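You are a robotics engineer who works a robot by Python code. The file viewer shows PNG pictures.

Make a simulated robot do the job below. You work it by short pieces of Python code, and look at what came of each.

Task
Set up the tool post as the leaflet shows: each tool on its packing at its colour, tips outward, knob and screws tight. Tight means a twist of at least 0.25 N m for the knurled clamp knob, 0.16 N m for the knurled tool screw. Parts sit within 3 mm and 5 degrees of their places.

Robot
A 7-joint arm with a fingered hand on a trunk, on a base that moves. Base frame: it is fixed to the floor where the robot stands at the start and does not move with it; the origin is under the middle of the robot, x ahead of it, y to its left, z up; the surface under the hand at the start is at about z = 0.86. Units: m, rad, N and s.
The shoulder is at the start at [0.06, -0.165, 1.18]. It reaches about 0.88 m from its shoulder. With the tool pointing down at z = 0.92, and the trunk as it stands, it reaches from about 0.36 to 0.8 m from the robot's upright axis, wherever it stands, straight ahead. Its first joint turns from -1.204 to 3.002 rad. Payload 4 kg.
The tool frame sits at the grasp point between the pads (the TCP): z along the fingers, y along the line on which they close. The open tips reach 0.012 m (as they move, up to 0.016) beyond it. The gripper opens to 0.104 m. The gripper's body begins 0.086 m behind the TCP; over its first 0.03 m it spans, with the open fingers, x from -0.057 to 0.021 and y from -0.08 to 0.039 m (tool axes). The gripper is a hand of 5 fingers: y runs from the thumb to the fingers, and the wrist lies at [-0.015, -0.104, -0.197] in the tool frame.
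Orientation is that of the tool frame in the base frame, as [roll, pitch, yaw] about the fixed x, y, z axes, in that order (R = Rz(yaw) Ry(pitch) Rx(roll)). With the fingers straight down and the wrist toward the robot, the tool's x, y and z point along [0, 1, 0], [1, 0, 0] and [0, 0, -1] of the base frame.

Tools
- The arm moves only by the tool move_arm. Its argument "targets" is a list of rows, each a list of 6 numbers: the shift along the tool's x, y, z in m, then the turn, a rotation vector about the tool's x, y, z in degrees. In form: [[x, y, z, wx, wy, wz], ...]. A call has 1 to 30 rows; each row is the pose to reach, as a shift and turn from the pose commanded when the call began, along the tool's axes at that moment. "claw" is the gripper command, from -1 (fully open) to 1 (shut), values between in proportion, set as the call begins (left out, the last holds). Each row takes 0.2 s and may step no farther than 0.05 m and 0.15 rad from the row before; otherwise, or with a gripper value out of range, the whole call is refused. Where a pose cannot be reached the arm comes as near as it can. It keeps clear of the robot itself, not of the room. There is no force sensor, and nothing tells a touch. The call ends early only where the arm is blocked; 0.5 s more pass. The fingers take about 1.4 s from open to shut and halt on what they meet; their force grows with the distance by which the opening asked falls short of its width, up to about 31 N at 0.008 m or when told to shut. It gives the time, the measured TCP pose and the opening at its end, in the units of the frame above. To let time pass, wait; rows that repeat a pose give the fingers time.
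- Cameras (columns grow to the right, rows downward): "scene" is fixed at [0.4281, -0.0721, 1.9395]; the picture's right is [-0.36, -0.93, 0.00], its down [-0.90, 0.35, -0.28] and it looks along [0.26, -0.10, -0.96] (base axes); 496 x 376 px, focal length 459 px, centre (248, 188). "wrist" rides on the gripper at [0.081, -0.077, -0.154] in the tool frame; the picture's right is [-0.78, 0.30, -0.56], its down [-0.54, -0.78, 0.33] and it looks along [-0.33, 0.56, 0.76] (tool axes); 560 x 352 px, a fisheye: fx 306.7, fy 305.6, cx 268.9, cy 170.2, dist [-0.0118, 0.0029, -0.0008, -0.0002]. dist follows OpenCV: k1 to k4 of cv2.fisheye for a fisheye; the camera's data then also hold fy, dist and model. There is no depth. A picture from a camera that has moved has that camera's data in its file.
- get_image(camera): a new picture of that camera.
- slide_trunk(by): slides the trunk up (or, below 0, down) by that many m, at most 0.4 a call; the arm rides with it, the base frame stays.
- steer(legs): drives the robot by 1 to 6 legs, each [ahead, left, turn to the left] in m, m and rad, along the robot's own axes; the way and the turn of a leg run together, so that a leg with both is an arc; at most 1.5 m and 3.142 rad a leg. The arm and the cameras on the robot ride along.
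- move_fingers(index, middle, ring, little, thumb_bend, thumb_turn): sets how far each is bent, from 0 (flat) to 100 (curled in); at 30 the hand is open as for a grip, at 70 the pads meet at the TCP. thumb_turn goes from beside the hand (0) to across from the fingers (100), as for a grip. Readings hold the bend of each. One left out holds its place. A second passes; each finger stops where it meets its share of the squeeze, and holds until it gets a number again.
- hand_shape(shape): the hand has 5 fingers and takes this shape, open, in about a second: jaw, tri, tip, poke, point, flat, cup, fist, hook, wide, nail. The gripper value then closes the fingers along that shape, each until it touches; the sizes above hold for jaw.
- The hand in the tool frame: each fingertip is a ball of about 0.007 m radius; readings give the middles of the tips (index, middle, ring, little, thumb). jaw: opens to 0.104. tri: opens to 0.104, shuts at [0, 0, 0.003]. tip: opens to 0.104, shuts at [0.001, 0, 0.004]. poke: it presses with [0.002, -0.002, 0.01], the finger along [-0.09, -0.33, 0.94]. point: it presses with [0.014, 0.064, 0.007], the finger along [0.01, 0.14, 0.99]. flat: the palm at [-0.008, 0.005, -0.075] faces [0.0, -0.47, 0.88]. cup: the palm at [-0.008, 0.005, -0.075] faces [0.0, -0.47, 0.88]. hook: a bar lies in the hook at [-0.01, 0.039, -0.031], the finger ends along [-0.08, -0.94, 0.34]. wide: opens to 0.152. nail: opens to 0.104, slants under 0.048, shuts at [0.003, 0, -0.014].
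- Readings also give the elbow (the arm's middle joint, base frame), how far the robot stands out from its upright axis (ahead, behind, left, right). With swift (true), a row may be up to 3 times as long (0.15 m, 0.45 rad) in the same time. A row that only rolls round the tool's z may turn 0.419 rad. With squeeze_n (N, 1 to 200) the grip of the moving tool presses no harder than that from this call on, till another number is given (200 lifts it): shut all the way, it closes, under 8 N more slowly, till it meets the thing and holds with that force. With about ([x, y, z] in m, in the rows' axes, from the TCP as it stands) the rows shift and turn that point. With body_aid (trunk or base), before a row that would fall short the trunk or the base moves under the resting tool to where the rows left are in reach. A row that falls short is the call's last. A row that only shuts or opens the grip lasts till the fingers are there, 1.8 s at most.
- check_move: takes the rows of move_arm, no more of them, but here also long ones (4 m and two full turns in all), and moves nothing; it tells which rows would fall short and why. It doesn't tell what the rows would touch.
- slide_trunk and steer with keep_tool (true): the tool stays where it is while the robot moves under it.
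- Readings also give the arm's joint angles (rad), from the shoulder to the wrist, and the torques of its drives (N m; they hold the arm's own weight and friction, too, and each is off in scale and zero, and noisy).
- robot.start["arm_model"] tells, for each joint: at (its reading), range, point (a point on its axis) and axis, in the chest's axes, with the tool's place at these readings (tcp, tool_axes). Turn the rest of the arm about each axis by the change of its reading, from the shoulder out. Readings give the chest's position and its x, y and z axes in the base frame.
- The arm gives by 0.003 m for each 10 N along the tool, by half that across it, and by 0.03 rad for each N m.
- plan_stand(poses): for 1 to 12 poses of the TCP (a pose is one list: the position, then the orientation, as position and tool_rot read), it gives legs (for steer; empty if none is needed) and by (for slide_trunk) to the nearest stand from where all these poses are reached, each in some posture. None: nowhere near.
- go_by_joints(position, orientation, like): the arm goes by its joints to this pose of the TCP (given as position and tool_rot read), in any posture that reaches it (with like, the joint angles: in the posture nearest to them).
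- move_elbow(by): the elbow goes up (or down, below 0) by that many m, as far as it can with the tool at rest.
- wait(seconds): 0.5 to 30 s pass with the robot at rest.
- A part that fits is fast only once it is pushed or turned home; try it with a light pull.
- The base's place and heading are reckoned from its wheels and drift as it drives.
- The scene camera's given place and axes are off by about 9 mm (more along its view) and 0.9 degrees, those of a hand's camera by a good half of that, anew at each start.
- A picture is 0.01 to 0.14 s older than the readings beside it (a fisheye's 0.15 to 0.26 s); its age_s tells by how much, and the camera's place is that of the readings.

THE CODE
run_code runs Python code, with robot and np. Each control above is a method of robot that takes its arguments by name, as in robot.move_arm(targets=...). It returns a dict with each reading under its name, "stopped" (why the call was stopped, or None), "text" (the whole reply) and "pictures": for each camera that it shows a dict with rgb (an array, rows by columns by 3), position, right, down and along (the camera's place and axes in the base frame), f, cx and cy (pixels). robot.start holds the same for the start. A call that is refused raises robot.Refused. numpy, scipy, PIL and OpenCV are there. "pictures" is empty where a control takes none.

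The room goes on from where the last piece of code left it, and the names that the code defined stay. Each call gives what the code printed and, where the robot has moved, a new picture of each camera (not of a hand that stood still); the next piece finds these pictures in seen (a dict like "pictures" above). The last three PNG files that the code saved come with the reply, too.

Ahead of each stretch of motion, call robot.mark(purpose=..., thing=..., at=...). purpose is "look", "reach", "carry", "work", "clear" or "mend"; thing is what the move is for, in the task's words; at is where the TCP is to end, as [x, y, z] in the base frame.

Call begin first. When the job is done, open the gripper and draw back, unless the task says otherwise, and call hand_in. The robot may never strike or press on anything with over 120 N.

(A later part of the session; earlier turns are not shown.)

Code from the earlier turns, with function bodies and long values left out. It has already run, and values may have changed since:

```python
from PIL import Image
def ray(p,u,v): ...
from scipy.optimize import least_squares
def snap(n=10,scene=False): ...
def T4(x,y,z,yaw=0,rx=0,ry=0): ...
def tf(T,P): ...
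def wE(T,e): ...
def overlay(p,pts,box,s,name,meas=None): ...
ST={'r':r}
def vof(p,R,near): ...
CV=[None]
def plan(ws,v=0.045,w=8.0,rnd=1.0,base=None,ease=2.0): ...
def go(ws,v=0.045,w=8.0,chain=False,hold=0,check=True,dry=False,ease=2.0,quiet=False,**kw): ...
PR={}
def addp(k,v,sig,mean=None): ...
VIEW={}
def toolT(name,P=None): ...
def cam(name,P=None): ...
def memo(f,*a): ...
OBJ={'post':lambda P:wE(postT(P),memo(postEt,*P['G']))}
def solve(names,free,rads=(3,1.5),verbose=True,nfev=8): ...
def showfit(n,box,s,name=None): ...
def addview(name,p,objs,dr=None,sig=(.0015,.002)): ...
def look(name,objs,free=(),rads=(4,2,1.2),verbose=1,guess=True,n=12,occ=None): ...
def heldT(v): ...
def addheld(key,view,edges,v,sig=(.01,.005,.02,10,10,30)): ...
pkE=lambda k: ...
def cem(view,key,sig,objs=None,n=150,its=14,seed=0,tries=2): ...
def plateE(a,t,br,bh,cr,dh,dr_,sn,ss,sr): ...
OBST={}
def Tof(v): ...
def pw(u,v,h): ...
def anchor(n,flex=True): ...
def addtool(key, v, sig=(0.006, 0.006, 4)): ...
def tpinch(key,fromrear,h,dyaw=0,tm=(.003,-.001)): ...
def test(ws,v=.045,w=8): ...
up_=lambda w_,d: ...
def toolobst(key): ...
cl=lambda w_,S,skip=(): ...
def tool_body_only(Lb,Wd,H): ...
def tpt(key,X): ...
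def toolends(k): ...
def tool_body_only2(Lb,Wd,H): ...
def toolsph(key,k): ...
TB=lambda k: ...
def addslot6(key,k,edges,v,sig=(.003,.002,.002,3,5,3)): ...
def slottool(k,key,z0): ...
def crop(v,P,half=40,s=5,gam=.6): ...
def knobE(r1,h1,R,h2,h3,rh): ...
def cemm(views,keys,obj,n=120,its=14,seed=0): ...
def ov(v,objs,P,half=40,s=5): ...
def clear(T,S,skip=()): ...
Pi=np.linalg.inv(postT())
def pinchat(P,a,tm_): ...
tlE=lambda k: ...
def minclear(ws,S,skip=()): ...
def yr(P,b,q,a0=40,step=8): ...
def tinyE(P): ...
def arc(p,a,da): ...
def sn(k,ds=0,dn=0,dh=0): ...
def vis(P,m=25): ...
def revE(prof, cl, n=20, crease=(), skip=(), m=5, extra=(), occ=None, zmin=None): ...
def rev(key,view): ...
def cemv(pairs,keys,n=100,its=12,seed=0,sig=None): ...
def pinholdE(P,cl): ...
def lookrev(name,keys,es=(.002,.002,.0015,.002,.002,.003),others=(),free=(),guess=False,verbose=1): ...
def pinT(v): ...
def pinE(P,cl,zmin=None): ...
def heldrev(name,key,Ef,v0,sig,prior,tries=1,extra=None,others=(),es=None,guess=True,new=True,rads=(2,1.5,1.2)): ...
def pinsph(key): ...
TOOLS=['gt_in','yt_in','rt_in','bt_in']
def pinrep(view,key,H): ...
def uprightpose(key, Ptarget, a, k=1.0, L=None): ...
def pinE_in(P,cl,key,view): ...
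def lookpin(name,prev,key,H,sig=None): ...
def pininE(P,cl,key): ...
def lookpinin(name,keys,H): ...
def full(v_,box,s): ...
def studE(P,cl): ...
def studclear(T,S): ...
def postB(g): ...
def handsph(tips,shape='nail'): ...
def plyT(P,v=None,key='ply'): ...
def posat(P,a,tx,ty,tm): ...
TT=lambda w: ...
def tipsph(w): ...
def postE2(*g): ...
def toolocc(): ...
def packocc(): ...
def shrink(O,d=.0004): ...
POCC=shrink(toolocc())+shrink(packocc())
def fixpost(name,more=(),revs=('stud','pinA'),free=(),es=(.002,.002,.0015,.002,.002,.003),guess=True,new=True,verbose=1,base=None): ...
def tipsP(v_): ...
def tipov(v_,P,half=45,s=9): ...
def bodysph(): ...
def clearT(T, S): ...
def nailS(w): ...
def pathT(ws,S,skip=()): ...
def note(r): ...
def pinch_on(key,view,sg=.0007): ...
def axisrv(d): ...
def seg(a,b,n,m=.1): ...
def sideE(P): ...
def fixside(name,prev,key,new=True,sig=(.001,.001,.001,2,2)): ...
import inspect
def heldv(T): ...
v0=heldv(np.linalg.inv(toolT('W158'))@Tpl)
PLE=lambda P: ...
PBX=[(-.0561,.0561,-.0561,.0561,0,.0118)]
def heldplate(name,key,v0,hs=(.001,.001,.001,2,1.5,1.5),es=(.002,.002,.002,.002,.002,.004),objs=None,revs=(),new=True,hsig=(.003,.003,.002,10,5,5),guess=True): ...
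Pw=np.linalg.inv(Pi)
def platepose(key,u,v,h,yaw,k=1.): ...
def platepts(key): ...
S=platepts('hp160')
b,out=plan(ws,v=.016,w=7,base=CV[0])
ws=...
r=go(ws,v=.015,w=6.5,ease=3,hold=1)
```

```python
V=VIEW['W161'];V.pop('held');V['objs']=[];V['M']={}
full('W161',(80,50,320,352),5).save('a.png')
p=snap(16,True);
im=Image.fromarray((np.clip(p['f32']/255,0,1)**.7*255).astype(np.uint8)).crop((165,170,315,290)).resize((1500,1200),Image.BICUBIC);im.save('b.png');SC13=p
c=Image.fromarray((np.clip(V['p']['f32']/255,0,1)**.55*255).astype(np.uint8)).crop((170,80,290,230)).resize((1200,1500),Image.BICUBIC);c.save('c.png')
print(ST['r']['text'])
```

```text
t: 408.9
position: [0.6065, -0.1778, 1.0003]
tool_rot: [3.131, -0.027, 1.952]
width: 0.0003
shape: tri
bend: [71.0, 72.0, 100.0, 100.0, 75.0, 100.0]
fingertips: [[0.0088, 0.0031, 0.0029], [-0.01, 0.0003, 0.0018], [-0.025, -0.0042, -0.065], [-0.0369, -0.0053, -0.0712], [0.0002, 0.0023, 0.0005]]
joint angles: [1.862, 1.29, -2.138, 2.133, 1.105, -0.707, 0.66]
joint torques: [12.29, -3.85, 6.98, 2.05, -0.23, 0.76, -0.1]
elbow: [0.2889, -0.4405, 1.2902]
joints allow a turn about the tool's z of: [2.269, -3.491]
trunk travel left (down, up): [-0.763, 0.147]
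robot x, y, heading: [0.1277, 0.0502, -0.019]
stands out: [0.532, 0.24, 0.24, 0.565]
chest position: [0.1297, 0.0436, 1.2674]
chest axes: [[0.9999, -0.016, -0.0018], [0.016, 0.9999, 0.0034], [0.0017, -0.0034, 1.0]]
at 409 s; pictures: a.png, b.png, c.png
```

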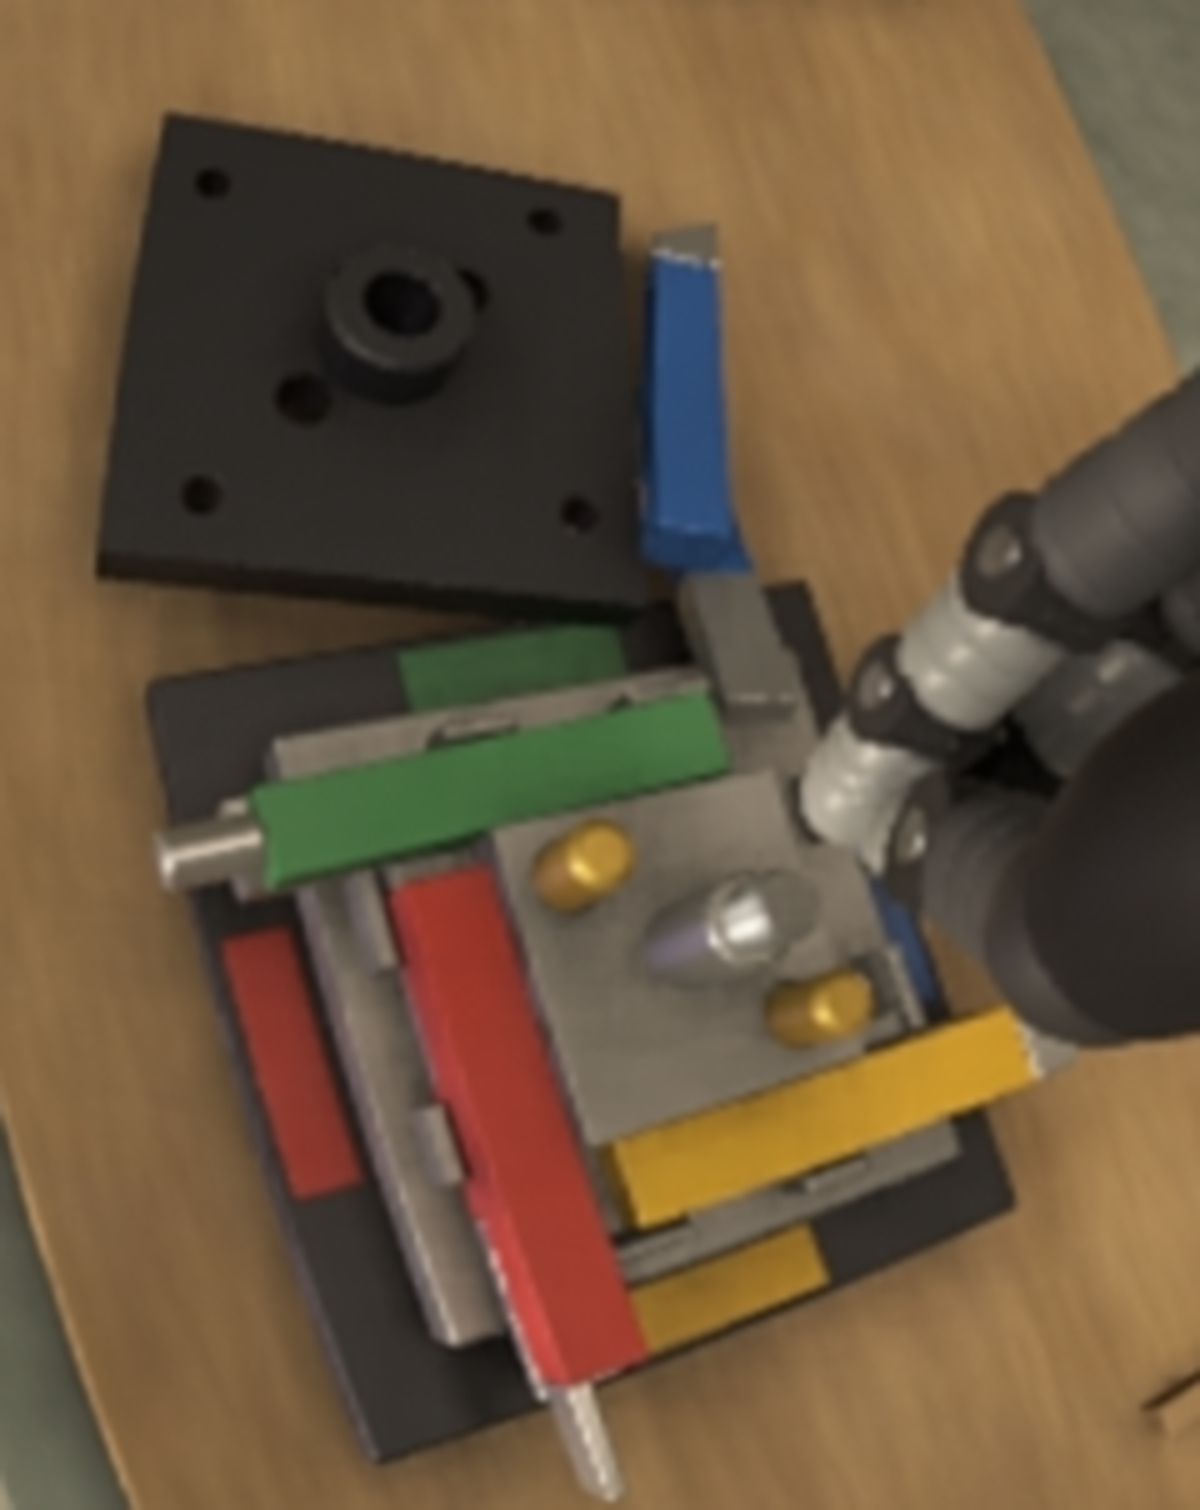

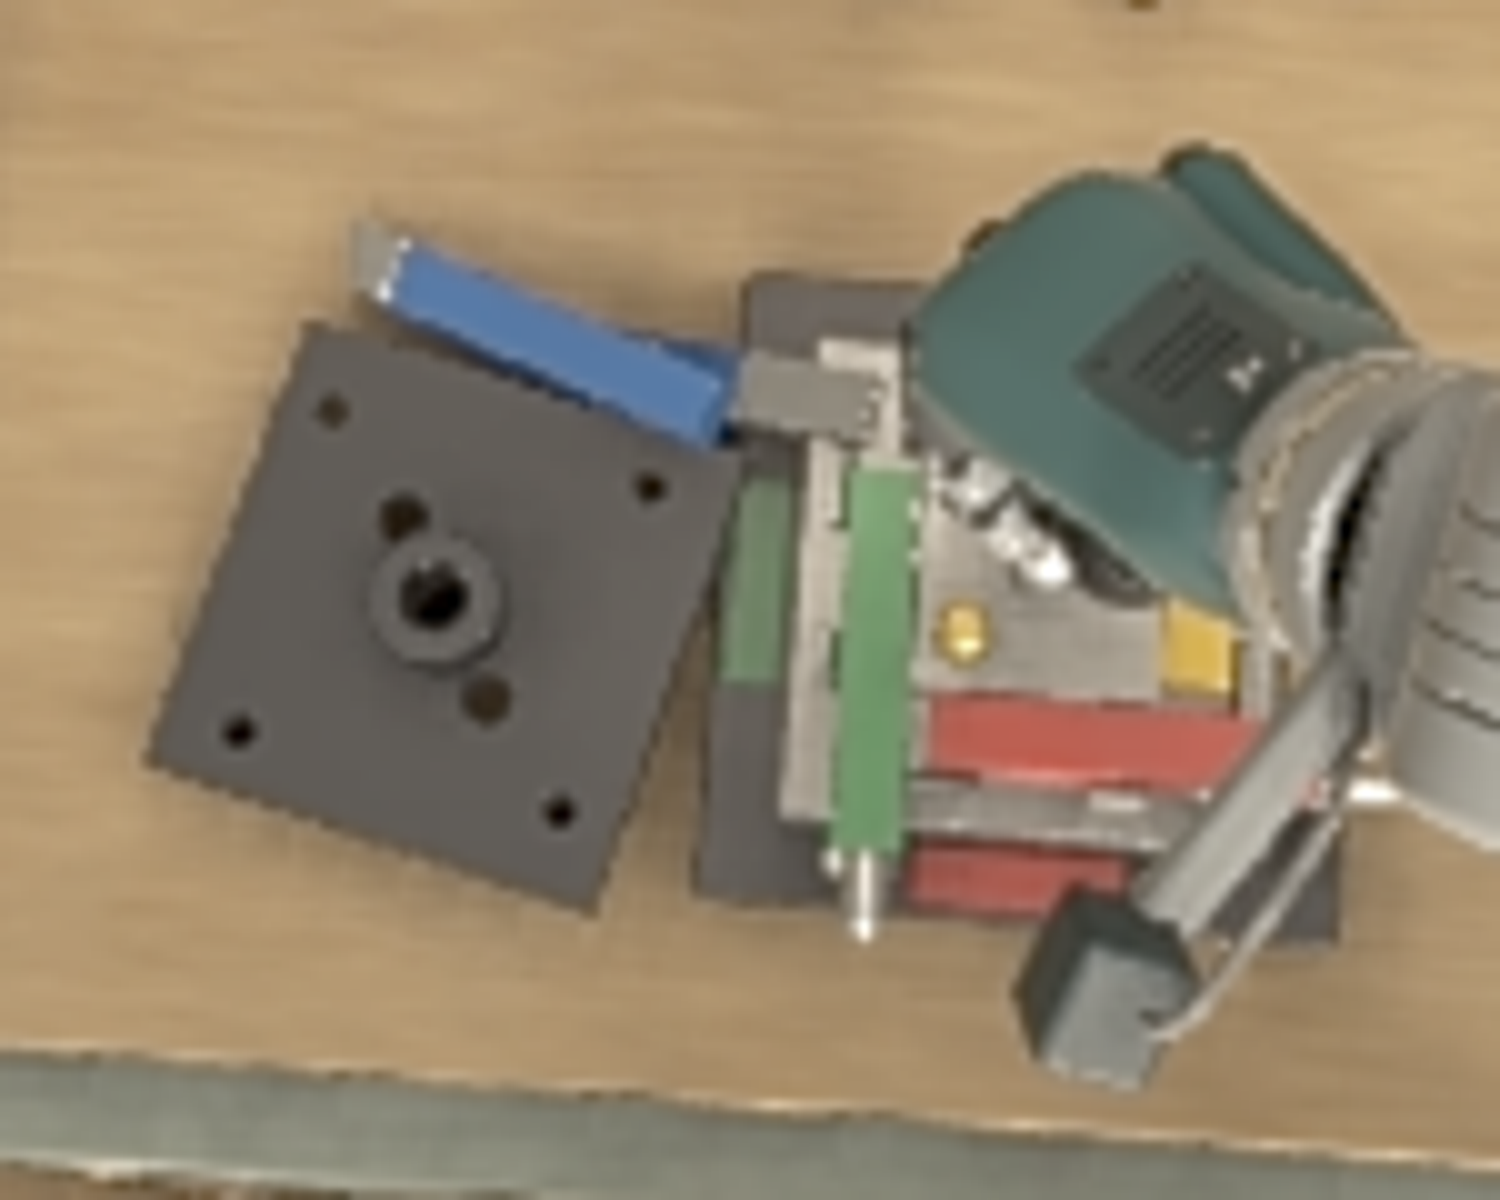

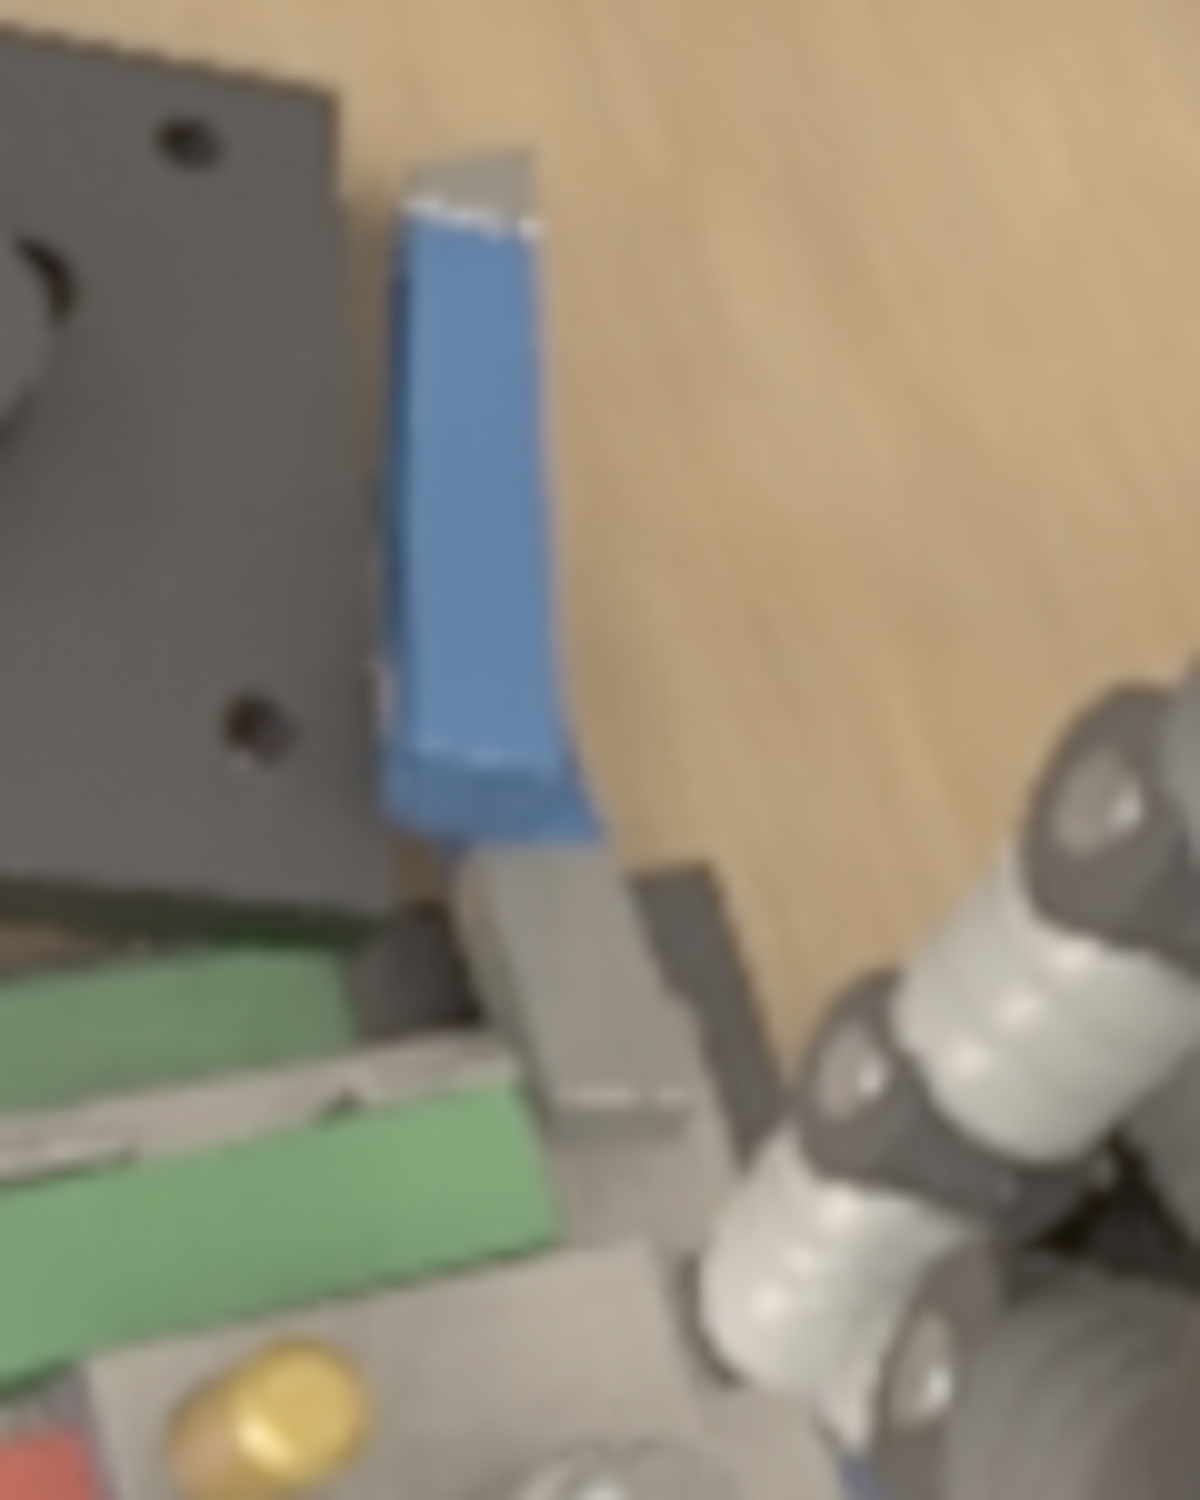

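```python
import types
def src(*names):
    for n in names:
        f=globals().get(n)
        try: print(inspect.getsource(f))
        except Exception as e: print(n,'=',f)
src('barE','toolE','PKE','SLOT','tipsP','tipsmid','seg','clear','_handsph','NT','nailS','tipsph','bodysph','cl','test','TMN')
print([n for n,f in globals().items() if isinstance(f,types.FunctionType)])
for k in ['pk','gph','bph','rph','yph','TG','gth','bth','yth','rth','LG','G','g6','gp_in','bp_in','rp_in','yp_in','bp6','bt5','h112','h115','h64','h67']: print(k,PR[k])
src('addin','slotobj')
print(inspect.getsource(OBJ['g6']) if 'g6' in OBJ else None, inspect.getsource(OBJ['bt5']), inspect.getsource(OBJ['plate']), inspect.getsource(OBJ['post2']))
```

```text
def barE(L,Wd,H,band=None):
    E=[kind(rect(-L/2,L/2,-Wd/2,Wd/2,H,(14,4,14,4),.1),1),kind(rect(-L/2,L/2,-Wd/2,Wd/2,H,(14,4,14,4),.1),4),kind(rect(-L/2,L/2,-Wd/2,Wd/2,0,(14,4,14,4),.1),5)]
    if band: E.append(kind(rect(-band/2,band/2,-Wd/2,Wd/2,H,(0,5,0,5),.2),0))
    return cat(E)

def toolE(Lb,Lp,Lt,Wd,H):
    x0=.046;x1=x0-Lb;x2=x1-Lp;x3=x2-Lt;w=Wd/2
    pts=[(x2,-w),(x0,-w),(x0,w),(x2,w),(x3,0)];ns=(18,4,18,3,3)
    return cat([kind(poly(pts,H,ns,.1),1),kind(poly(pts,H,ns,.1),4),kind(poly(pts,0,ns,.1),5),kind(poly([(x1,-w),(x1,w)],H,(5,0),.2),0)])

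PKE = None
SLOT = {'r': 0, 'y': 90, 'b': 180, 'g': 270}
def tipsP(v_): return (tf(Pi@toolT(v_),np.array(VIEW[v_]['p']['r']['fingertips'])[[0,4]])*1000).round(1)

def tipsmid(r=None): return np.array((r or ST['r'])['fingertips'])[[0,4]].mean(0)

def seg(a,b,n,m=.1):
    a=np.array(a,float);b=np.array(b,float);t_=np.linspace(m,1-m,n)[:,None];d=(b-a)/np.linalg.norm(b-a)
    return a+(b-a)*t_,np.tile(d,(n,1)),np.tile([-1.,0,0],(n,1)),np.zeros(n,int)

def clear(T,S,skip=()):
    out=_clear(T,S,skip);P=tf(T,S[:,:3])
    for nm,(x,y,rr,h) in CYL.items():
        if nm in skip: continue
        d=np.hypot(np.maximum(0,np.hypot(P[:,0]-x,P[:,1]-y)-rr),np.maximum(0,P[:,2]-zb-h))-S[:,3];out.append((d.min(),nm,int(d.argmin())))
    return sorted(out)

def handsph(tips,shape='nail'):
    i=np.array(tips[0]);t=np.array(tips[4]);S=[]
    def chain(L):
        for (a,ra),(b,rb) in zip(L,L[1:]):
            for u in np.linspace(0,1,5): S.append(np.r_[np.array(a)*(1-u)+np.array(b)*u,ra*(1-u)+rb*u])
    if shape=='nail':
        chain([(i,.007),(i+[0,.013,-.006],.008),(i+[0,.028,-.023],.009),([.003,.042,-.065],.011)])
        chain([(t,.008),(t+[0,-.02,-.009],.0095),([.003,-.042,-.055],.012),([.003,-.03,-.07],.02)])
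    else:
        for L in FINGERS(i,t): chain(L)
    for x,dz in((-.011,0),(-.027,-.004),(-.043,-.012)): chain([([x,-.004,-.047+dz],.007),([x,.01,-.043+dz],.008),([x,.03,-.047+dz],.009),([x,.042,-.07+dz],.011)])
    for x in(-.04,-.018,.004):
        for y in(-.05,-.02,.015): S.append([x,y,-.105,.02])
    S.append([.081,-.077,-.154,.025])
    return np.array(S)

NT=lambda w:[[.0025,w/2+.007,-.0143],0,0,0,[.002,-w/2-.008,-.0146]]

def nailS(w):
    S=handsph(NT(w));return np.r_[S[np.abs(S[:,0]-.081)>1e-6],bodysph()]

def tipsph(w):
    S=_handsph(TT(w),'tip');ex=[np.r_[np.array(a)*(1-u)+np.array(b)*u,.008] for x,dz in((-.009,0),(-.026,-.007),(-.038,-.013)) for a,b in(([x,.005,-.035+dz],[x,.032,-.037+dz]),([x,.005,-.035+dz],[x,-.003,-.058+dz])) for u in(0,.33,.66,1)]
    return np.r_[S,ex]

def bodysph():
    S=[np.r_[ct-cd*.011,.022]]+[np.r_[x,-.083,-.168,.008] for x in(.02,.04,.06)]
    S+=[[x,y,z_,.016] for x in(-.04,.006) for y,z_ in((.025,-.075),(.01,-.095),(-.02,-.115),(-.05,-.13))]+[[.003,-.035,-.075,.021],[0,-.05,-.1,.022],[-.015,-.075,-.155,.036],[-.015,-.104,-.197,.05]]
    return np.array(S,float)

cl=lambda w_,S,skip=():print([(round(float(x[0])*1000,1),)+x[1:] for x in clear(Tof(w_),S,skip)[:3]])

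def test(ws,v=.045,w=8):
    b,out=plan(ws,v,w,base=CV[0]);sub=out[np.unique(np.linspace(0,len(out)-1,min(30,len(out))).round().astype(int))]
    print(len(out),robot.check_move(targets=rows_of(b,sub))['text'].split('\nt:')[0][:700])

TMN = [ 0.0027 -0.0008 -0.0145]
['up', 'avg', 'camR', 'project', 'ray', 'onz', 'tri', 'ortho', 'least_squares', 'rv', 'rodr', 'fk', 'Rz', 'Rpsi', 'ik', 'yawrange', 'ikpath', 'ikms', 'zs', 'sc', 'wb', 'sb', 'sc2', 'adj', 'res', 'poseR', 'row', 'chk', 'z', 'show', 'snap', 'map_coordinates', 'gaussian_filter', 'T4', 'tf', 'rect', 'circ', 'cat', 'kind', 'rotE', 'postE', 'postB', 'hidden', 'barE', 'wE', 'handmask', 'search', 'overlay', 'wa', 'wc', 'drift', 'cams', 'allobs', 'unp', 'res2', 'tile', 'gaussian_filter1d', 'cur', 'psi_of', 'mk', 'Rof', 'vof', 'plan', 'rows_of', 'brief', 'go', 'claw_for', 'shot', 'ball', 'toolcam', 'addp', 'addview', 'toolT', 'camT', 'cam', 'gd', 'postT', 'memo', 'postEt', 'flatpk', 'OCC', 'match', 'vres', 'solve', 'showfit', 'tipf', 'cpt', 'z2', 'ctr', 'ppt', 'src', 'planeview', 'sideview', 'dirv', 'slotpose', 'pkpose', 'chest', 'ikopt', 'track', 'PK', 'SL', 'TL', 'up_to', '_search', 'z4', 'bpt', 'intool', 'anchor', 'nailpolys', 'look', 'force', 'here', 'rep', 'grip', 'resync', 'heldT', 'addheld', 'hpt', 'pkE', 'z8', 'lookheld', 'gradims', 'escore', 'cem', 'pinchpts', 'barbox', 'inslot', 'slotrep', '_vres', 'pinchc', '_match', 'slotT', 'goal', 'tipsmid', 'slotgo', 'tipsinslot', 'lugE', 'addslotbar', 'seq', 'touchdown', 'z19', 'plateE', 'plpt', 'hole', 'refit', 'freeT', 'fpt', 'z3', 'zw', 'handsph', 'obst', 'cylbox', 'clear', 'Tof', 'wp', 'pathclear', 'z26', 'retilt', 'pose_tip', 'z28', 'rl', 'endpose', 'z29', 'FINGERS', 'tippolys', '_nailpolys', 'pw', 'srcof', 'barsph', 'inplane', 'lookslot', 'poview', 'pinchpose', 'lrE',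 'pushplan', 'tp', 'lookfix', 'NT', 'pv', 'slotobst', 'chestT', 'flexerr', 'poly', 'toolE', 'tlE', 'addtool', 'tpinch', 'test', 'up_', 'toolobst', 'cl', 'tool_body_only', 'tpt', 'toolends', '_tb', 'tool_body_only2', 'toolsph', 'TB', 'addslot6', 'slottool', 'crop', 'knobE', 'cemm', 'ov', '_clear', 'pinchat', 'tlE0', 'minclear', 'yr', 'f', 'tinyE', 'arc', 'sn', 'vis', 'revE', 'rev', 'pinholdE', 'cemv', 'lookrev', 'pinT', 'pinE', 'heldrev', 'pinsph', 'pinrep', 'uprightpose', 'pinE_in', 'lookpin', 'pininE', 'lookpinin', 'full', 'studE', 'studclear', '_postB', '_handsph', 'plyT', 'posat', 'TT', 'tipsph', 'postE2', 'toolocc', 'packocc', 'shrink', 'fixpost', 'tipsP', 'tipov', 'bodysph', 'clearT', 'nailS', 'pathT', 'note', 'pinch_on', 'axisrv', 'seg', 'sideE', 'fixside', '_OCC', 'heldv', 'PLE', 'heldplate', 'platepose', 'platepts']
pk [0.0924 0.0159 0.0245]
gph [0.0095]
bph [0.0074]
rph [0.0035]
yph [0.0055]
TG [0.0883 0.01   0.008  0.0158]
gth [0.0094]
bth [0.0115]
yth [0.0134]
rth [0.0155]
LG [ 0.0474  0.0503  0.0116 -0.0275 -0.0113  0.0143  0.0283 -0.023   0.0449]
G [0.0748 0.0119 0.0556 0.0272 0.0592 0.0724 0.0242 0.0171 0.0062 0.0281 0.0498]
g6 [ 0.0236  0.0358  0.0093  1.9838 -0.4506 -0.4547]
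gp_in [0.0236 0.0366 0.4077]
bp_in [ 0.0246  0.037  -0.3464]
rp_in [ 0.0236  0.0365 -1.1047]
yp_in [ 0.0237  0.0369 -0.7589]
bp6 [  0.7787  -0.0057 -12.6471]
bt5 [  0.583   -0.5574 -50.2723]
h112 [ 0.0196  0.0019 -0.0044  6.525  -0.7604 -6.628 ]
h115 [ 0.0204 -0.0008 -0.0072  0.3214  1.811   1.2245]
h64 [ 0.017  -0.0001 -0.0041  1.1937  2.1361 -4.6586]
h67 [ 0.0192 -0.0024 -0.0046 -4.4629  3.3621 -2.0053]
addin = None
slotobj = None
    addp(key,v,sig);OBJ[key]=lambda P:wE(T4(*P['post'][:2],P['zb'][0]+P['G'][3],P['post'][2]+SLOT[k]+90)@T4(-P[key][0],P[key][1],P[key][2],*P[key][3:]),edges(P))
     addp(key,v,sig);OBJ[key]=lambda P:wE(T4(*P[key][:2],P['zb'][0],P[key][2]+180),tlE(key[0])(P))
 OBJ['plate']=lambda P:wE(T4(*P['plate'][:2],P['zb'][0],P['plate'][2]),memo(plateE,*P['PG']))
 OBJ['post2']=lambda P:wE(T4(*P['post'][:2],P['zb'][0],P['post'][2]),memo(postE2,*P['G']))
at 409 s; pictures: none, as the robot has not moved
```

```python
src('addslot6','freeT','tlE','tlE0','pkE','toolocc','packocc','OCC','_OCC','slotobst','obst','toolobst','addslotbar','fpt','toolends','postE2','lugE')
addview('S13',SC13,[])
V=VIEW['W161'];PR['e_W161'][:]=0
POCC0=list(POCC)
fixpost('W161',new=False,base=['post2','rt_in','yt_in'],revs=('stud','pinA','pinB'))
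ov('W161',['post2','rt_in','yt_in','gt_in'],pw(0,0,30),85,9).save('a.png')
```

```text
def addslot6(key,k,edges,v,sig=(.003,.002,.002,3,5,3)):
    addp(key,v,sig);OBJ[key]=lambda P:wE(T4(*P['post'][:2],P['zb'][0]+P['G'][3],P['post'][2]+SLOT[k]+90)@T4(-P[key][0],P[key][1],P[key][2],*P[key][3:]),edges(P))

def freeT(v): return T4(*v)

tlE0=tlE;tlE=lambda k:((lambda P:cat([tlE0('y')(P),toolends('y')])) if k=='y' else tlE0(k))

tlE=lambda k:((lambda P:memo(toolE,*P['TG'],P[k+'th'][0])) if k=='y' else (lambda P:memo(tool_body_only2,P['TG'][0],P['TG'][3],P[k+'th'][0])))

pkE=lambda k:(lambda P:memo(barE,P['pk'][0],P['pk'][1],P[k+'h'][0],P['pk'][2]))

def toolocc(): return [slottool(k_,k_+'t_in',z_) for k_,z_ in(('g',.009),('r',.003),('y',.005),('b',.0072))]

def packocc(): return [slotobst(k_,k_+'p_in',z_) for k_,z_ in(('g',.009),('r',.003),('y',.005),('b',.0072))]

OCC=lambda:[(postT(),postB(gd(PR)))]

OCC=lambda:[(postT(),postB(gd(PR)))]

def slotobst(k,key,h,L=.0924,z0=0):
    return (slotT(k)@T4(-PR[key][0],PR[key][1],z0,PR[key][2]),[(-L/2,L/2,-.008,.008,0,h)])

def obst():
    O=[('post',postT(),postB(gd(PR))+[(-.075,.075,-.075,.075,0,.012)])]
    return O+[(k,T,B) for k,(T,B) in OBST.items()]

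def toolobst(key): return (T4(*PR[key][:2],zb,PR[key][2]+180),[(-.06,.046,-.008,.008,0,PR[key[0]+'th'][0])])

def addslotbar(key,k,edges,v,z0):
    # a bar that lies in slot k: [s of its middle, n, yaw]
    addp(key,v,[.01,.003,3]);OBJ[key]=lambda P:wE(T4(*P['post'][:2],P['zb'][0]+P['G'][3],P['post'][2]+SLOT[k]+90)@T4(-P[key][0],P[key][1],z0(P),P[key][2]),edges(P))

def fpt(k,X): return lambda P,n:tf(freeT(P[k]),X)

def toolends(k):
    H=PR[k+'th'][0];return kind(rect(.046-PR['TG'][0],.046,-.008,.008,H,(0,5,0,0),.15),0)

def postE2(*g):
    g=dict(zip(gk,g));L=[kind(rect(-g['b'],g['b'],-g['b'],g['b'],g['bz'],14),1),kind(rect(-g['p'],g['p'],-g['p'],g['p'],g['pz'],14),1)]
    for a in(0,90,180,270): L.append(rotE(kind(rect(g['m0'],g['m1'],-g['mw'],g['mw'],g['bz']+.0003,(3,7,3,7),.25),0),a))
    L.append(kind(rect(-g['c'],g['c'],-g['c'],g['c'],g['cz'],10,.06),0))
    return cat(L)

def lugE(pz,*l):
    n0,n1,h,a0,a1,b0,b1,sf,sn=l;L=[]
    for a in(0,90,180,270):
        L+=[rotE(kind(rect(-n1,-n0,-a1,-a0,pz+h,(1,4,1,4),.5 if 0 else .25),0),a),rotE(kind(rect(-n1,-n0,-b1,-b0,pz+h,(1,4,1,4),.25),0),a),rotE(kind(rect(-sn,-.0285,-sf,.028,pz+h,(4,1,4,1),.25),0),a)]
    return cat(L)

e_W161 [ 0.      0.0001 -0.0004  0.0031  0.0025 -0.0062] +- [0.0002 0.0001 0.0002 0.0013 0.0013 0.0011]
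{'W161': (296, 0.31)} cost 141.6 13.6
at 409 s; pictures: a.png
```

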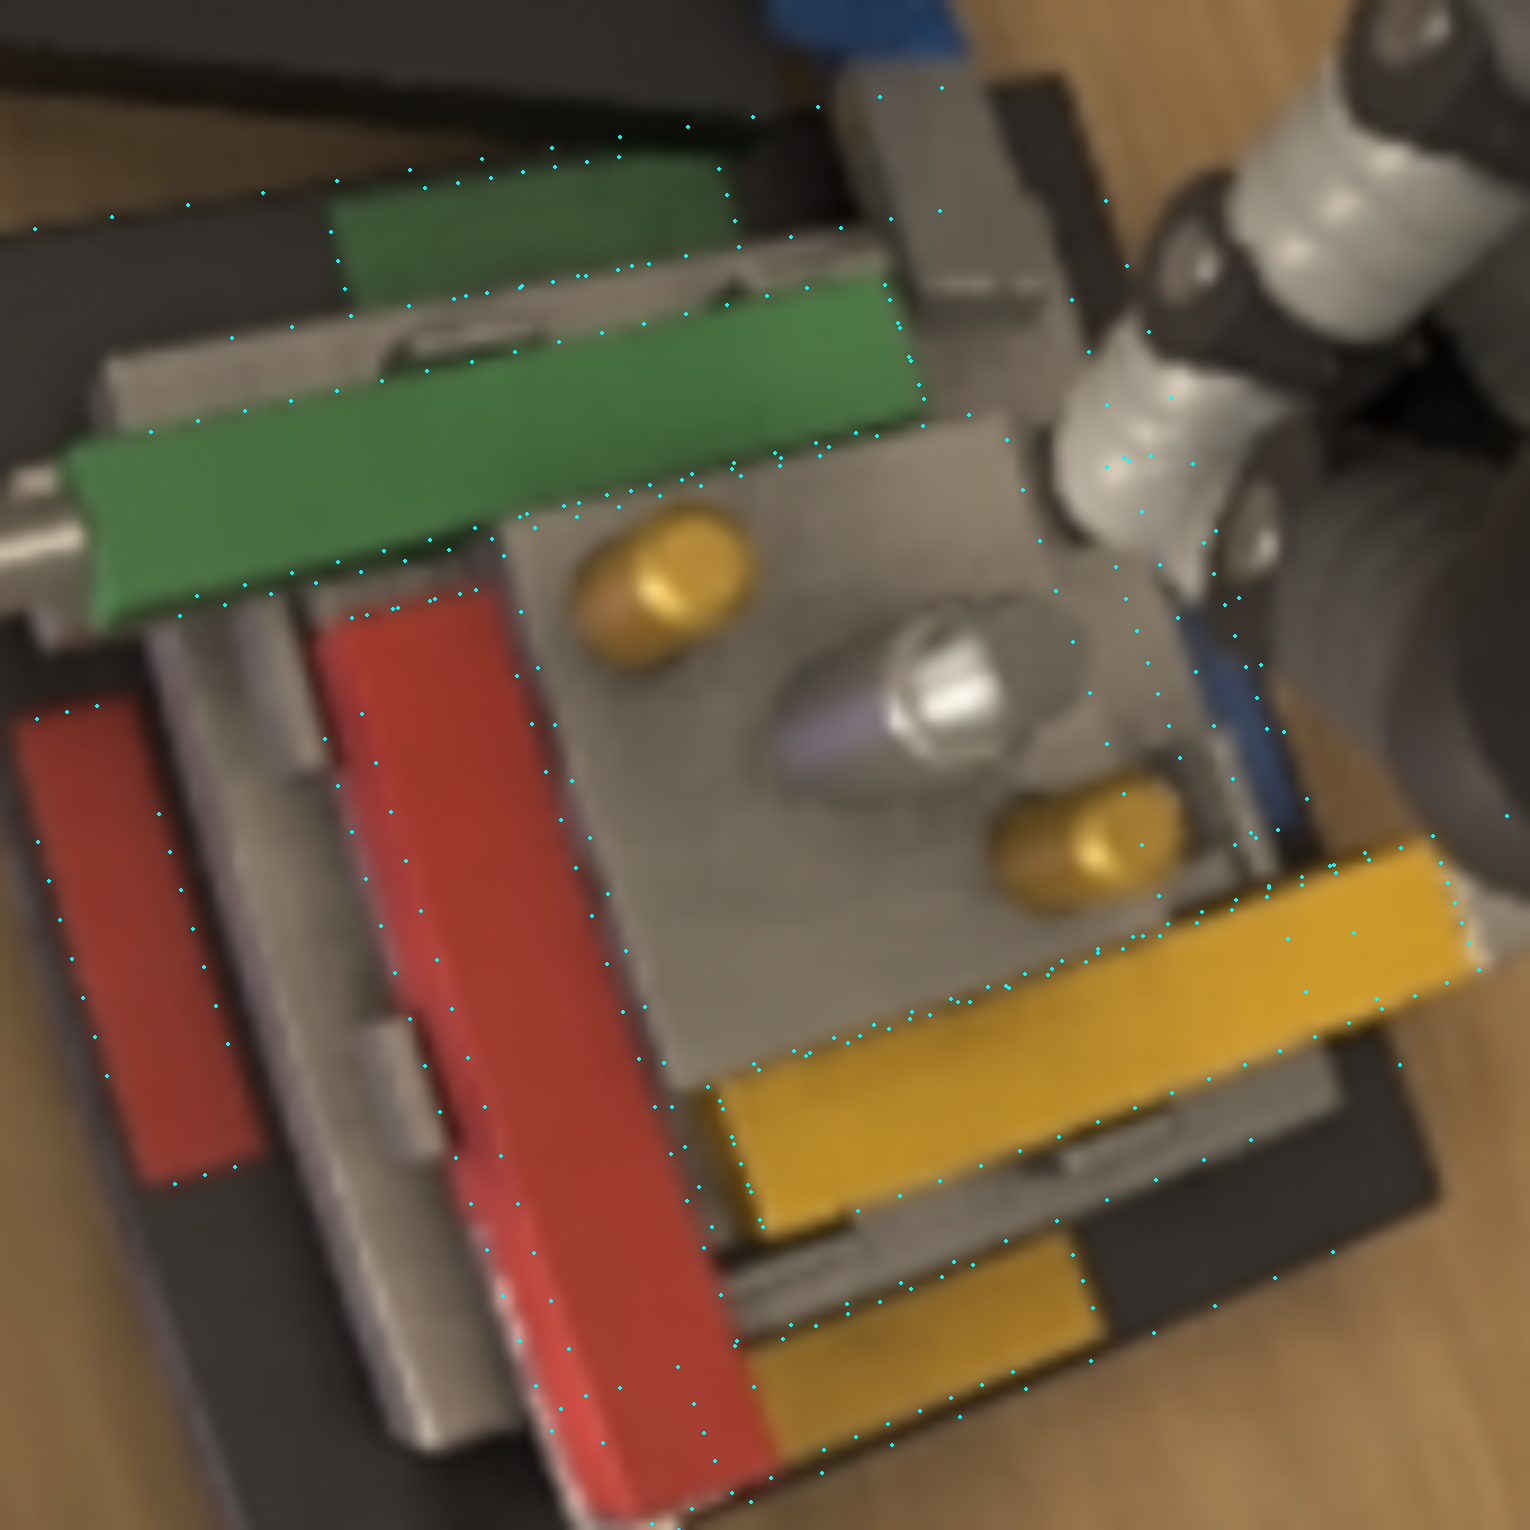

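```python
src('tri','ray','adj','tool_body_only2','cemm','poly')
# scene check against the post
def sov(objs,box,s,name,v='S13'):
    pts=[]
    for o_ in objs:
        E=OBJ[o_](PR);d=cam(v)['position']-E[0];f=(d*E[2]).sum(1);ok=np.where(E[3]==1,f<0,np.where((E[3]==2)|(E[3]>=4),f>0,E[3]!=3));pts.append(E[0][ok])
    return overlay(cam(v),np.concatenate(pts),box,s,name)
sov(['post2','rt_in','gt_in'],(165,170,315,290),10,'a.png')
cw=cam('W161');cs=cam('S13')
def wpx(x,y): return (80+x/5,50+y/5)
def spx(x,y): return (165+x/10,170+y/10)
def tr2(a,b):
    d1=ray(cw,*wpx(*a));d2=ray(cs,*spx(*b));A=np.c_[d1,-d2];t=np.linalg.lstsq(A,cs['position']-cw['position'],rcond=None)[0]
    p1=cw['position']+d1*t[0];p2=cs['position']+d2*t[1];return (tf(Pi,p1)*1000).round(1),round(np.linalg.norm(p1-p2)*1000,1)
for nm,a,b in [('pl c1',(165,113),(143,762)),('pl c2',(620,195),(308,320)),('pl c3',(97,548),(595,915)),('h1',(211,184),(239,732)),('h2',(543,220),(331,410)),('h3',(578,513),(650,487)),('h4',(200,494),(560,812)),('boss',(401,304),(434,598)),
  ('bt front near',(653,262),(388,298)),('bt front far',(718,268),(415,243)),('bt rear near',(655,525),(706,443)),('bt rear far',(730,532),(728,388)),('bp rear near',(722,698),(872,428)),('bp rear far',(790,697),(880,372)),('band far',(750,572),(742,357))]:
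    print(nm,tr2(a,b))
```

```text
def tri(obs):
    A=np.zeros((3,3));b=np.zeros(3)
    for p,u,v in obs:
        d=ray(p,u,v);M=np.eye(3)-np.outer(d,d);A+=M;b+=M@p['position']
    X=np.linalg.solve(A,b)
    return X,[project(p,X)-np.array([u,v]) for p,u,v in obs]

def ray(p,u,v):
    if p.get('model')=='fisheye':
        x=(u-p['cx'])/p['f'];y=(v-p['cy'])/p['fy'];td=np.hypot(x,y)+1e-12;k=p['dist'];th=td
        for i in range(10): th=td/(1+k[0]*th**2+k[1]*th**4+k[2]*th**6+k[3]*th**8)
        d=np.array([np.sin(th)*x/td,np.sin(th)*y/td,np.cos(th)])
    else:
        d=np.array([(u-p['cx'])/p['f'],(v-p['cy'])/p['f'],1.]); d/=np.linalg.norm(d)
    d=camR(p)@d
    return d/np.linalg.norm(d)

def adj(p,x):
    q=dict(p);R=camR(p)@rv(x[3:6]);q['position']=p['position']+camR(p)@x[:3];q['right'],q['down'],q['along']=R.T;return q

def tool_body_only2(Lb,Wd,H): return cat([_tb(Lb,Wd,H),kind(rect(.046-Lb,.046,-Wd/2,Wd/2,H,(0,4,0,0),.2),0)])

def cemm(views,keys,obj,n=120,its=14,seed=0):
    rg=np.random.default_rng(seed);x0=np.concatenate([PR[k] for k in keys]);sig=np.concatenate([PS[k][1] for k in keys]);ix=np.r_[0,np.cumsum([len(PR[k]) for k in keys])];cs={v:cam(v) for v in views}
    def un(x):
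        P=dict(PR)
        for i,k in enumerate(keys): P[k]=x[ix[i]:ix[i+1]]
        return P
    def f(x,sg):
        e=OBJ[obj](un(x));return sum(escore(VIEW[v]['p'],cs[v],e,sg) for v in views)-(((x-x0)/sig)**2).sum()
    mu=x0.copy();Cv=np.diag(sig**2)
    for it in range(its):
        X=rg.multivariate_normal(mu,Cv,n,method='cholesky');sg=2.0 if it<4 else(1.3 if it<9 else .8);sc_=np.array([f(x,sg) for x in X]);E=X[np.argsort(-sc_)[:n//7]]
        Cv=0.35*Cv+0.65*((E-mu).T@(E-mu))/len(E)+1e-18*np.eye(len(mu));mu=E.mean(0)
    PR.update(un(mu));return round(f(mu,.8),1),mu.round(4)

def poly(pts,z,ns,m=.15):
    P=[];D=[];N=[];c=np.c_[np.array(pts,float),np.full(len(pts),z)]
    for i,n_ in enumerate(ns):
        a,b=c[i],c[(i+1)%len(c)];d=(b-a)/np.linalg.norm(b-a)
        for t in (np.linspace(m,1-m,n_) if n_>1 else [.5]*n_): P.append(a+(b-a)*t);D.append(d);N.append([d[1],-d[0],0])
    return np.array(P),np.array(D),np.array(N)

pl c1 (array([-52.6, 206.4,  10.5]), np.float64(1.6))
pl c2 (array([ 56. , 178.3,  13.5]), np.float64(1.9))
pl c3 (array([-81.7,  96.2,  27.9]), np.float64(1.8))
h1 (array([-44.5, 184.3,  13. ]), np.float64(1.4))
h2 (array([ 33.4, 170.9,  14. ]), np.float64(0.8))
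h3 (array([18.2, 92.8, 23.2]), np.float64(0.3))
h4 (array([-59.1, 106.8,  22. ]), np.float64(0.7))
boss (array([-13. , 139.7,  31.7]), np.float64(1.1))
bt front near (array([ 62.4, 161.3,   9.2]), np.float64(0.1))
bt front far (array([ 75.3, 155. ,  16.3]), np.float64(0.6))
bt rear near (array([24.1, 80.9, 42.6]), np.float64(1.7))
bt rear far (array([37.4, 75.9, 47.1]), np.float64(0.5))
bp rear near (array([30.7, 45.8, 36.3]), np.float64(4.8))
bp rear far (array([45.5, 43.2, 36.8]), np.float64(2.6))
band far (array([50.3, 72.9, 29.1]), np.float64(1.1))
at 409 s; pictures: a.png
```

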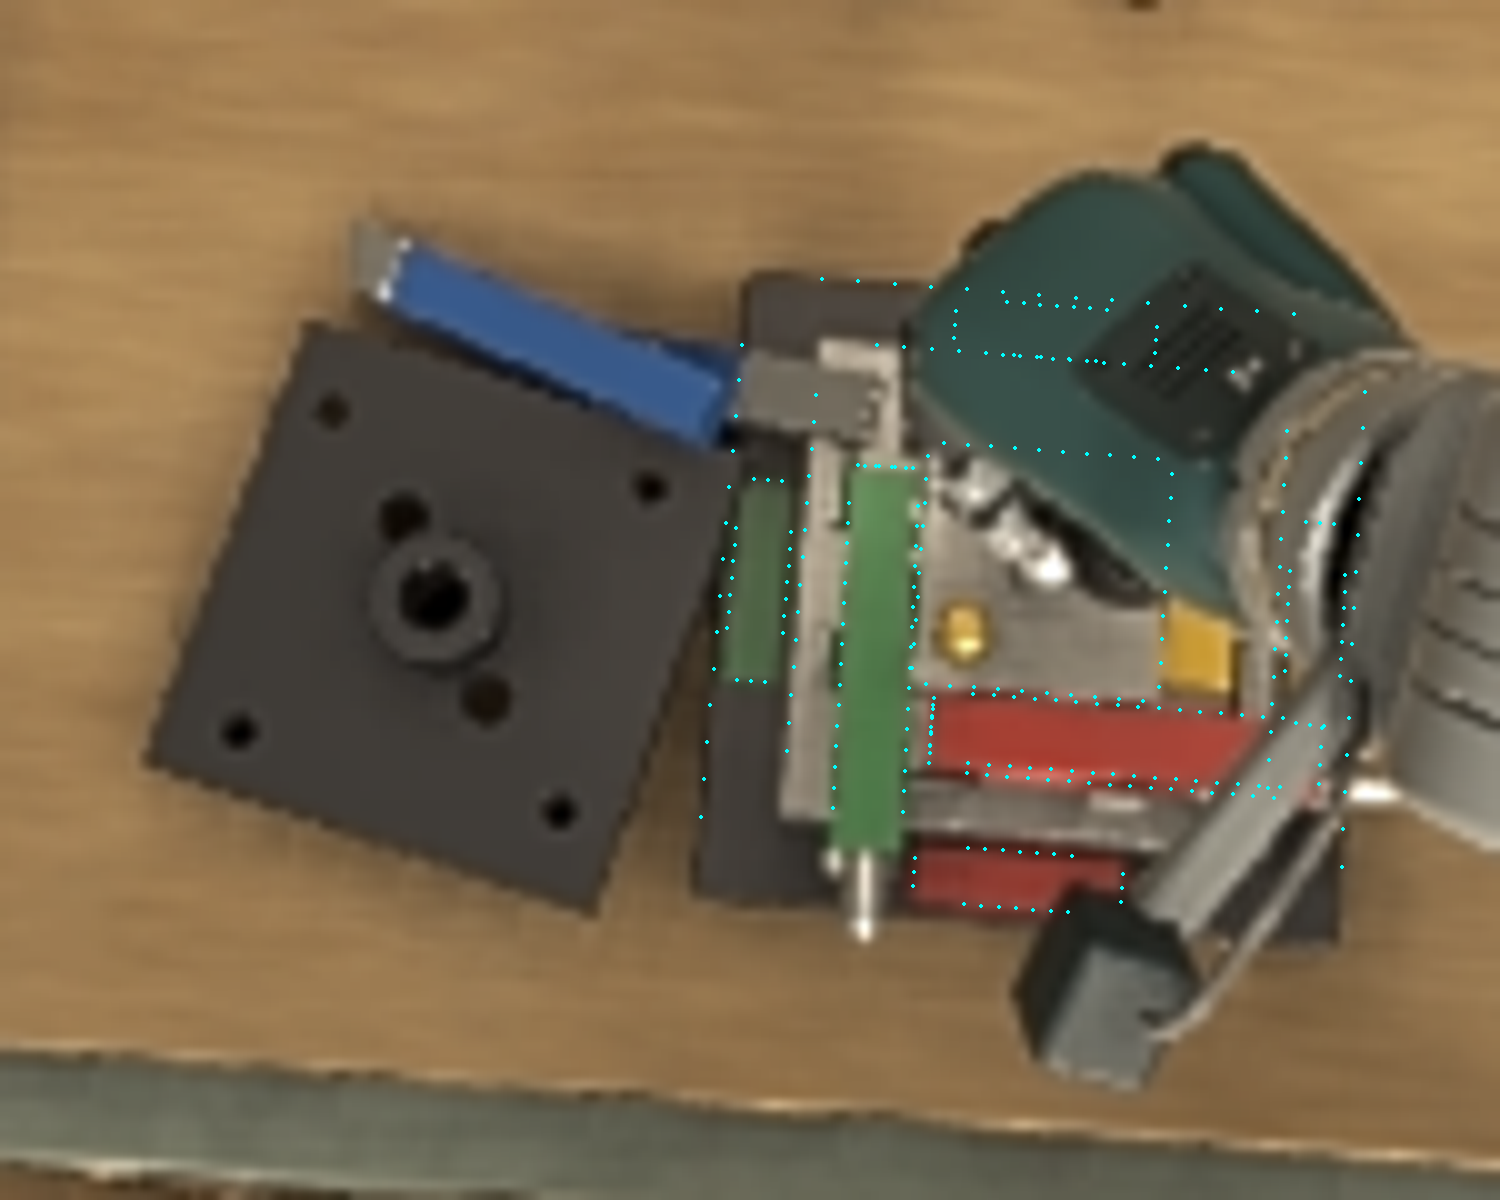

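```python
def fT(v): return Pw@T4(*v)
def addfree(key,edges,v,sig=(.004,.004,.003,4,4,4)):
    addp(key,v,sig);OBJ[key]=lambda P:wE(fT(P[key]),edges(P))
def kab(X,Y,x0):
    s=least_squares(lambda v:(tf(T4(*v),np.array(X))-np.array(Y)/1000).ravel()*1000,x0);print(np.abs(s.fun).max().round(1));return s.x
v=kab([[-.0561,.0561,.0118],[.0561,.0561,.0118],[-.0561,-.0561,.0118],[0,0,.0257]],[[-52.6,206.4,10.5],[56,178.3,13.5],[-81.7,96.2,27.9],[-13,139.7,31.7]],[0,.14,0,-15,0,0]);print(v)
addfree('plF',PLE,v)
Hb=PR['bth'][0];x1=.046-PR['TG'][0]
v=kab([[x1,.008,Hb],[x1,-.008,Hb],[.046,.008,Hb],[.046,-.008,Hb]],[[75.3,155,16.3],[62.4,161.3,9.2],[37.4,75.9,47.1],[24.1,80.9,42.6]],[0.05,.12,0.02,-115,0,-20]);print(v)
addfree('btF',tlE('b'),v,(.003,.003,.003,3,6,3))
v=kab([[.0462,.008,.0074],[.0462,-.008,.0074],[.0122,.008,.0074]],[[45.5,43.2,36.8],[30.7,45.8,36.3],[50.3,72.9,29.1]],[0.04,.09,0.02,-98,0,-20]);print(v)
addfree('bpF',pkE('bp'),v,(.003,.003,.003,3,4,3))
for k_ in('plF','btF'): print(cemm(['W161','S13'],[k_],k_))
VIEW['W161'].update(objs=VIEW['W161']['objs']+['plF','btF'],occ=POCC[:3]+POCC[4:7]);VIEW['S13'].update(objs=['plF','btF'],M={})
solve(['W161','S13'],['plF','btF'],(2,1.5,1.2))
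ov('W161',['plF','btF','bpF'],pw(10,120,20),70,10).save('a.png');sov(['plF','btF','bpF'],(165,170,315,290),10,'b.png');
```

```text
1.8
[ -0.0129   0.1361   0.0081 -14.2326  -8.2819  -1.0961]
3.3
[   0.0528    0.1147    0.0182 -115.691    21.6344  -19.9027]
1.8
[  0.0452   0.0858   0.0182 -99.742    1.7916 -14.3397]
(np.float64(191.6), array([ -0.013 ,   0.1375,   0.0061, -14.3485,  -5.2151,  -1.2339]))
(np.float64(96.8), array([   0.0537,    0.1152,    0.0169, -114.3614,   20.334 ,  -16.558 ]))
plF [ -0.0132   0.1376   0.0058 -14.3862  -5.2904  -1.4288] +- [0.0002 0.0002 0.0004 0.1271 0.1963 0.2677]
btF [   0.0523    0.1169    0.0153 -113.2186   11.2759  -16.1027] +- [0.0006 0.0004 0.0008 0.3658 2.3793 0.3203]
e_W161 [-0.0002  0.0002  0.      0.003   0.0032 -0.0099] +- [0.0002 0.0001 0.0002 0.0012 0.0013 0.0008]
{'W161': (442, 0.2), 'S13': (170, 0.2)} cost 209.4 37.4
at 409 s; pictures: a.png, b.png
```

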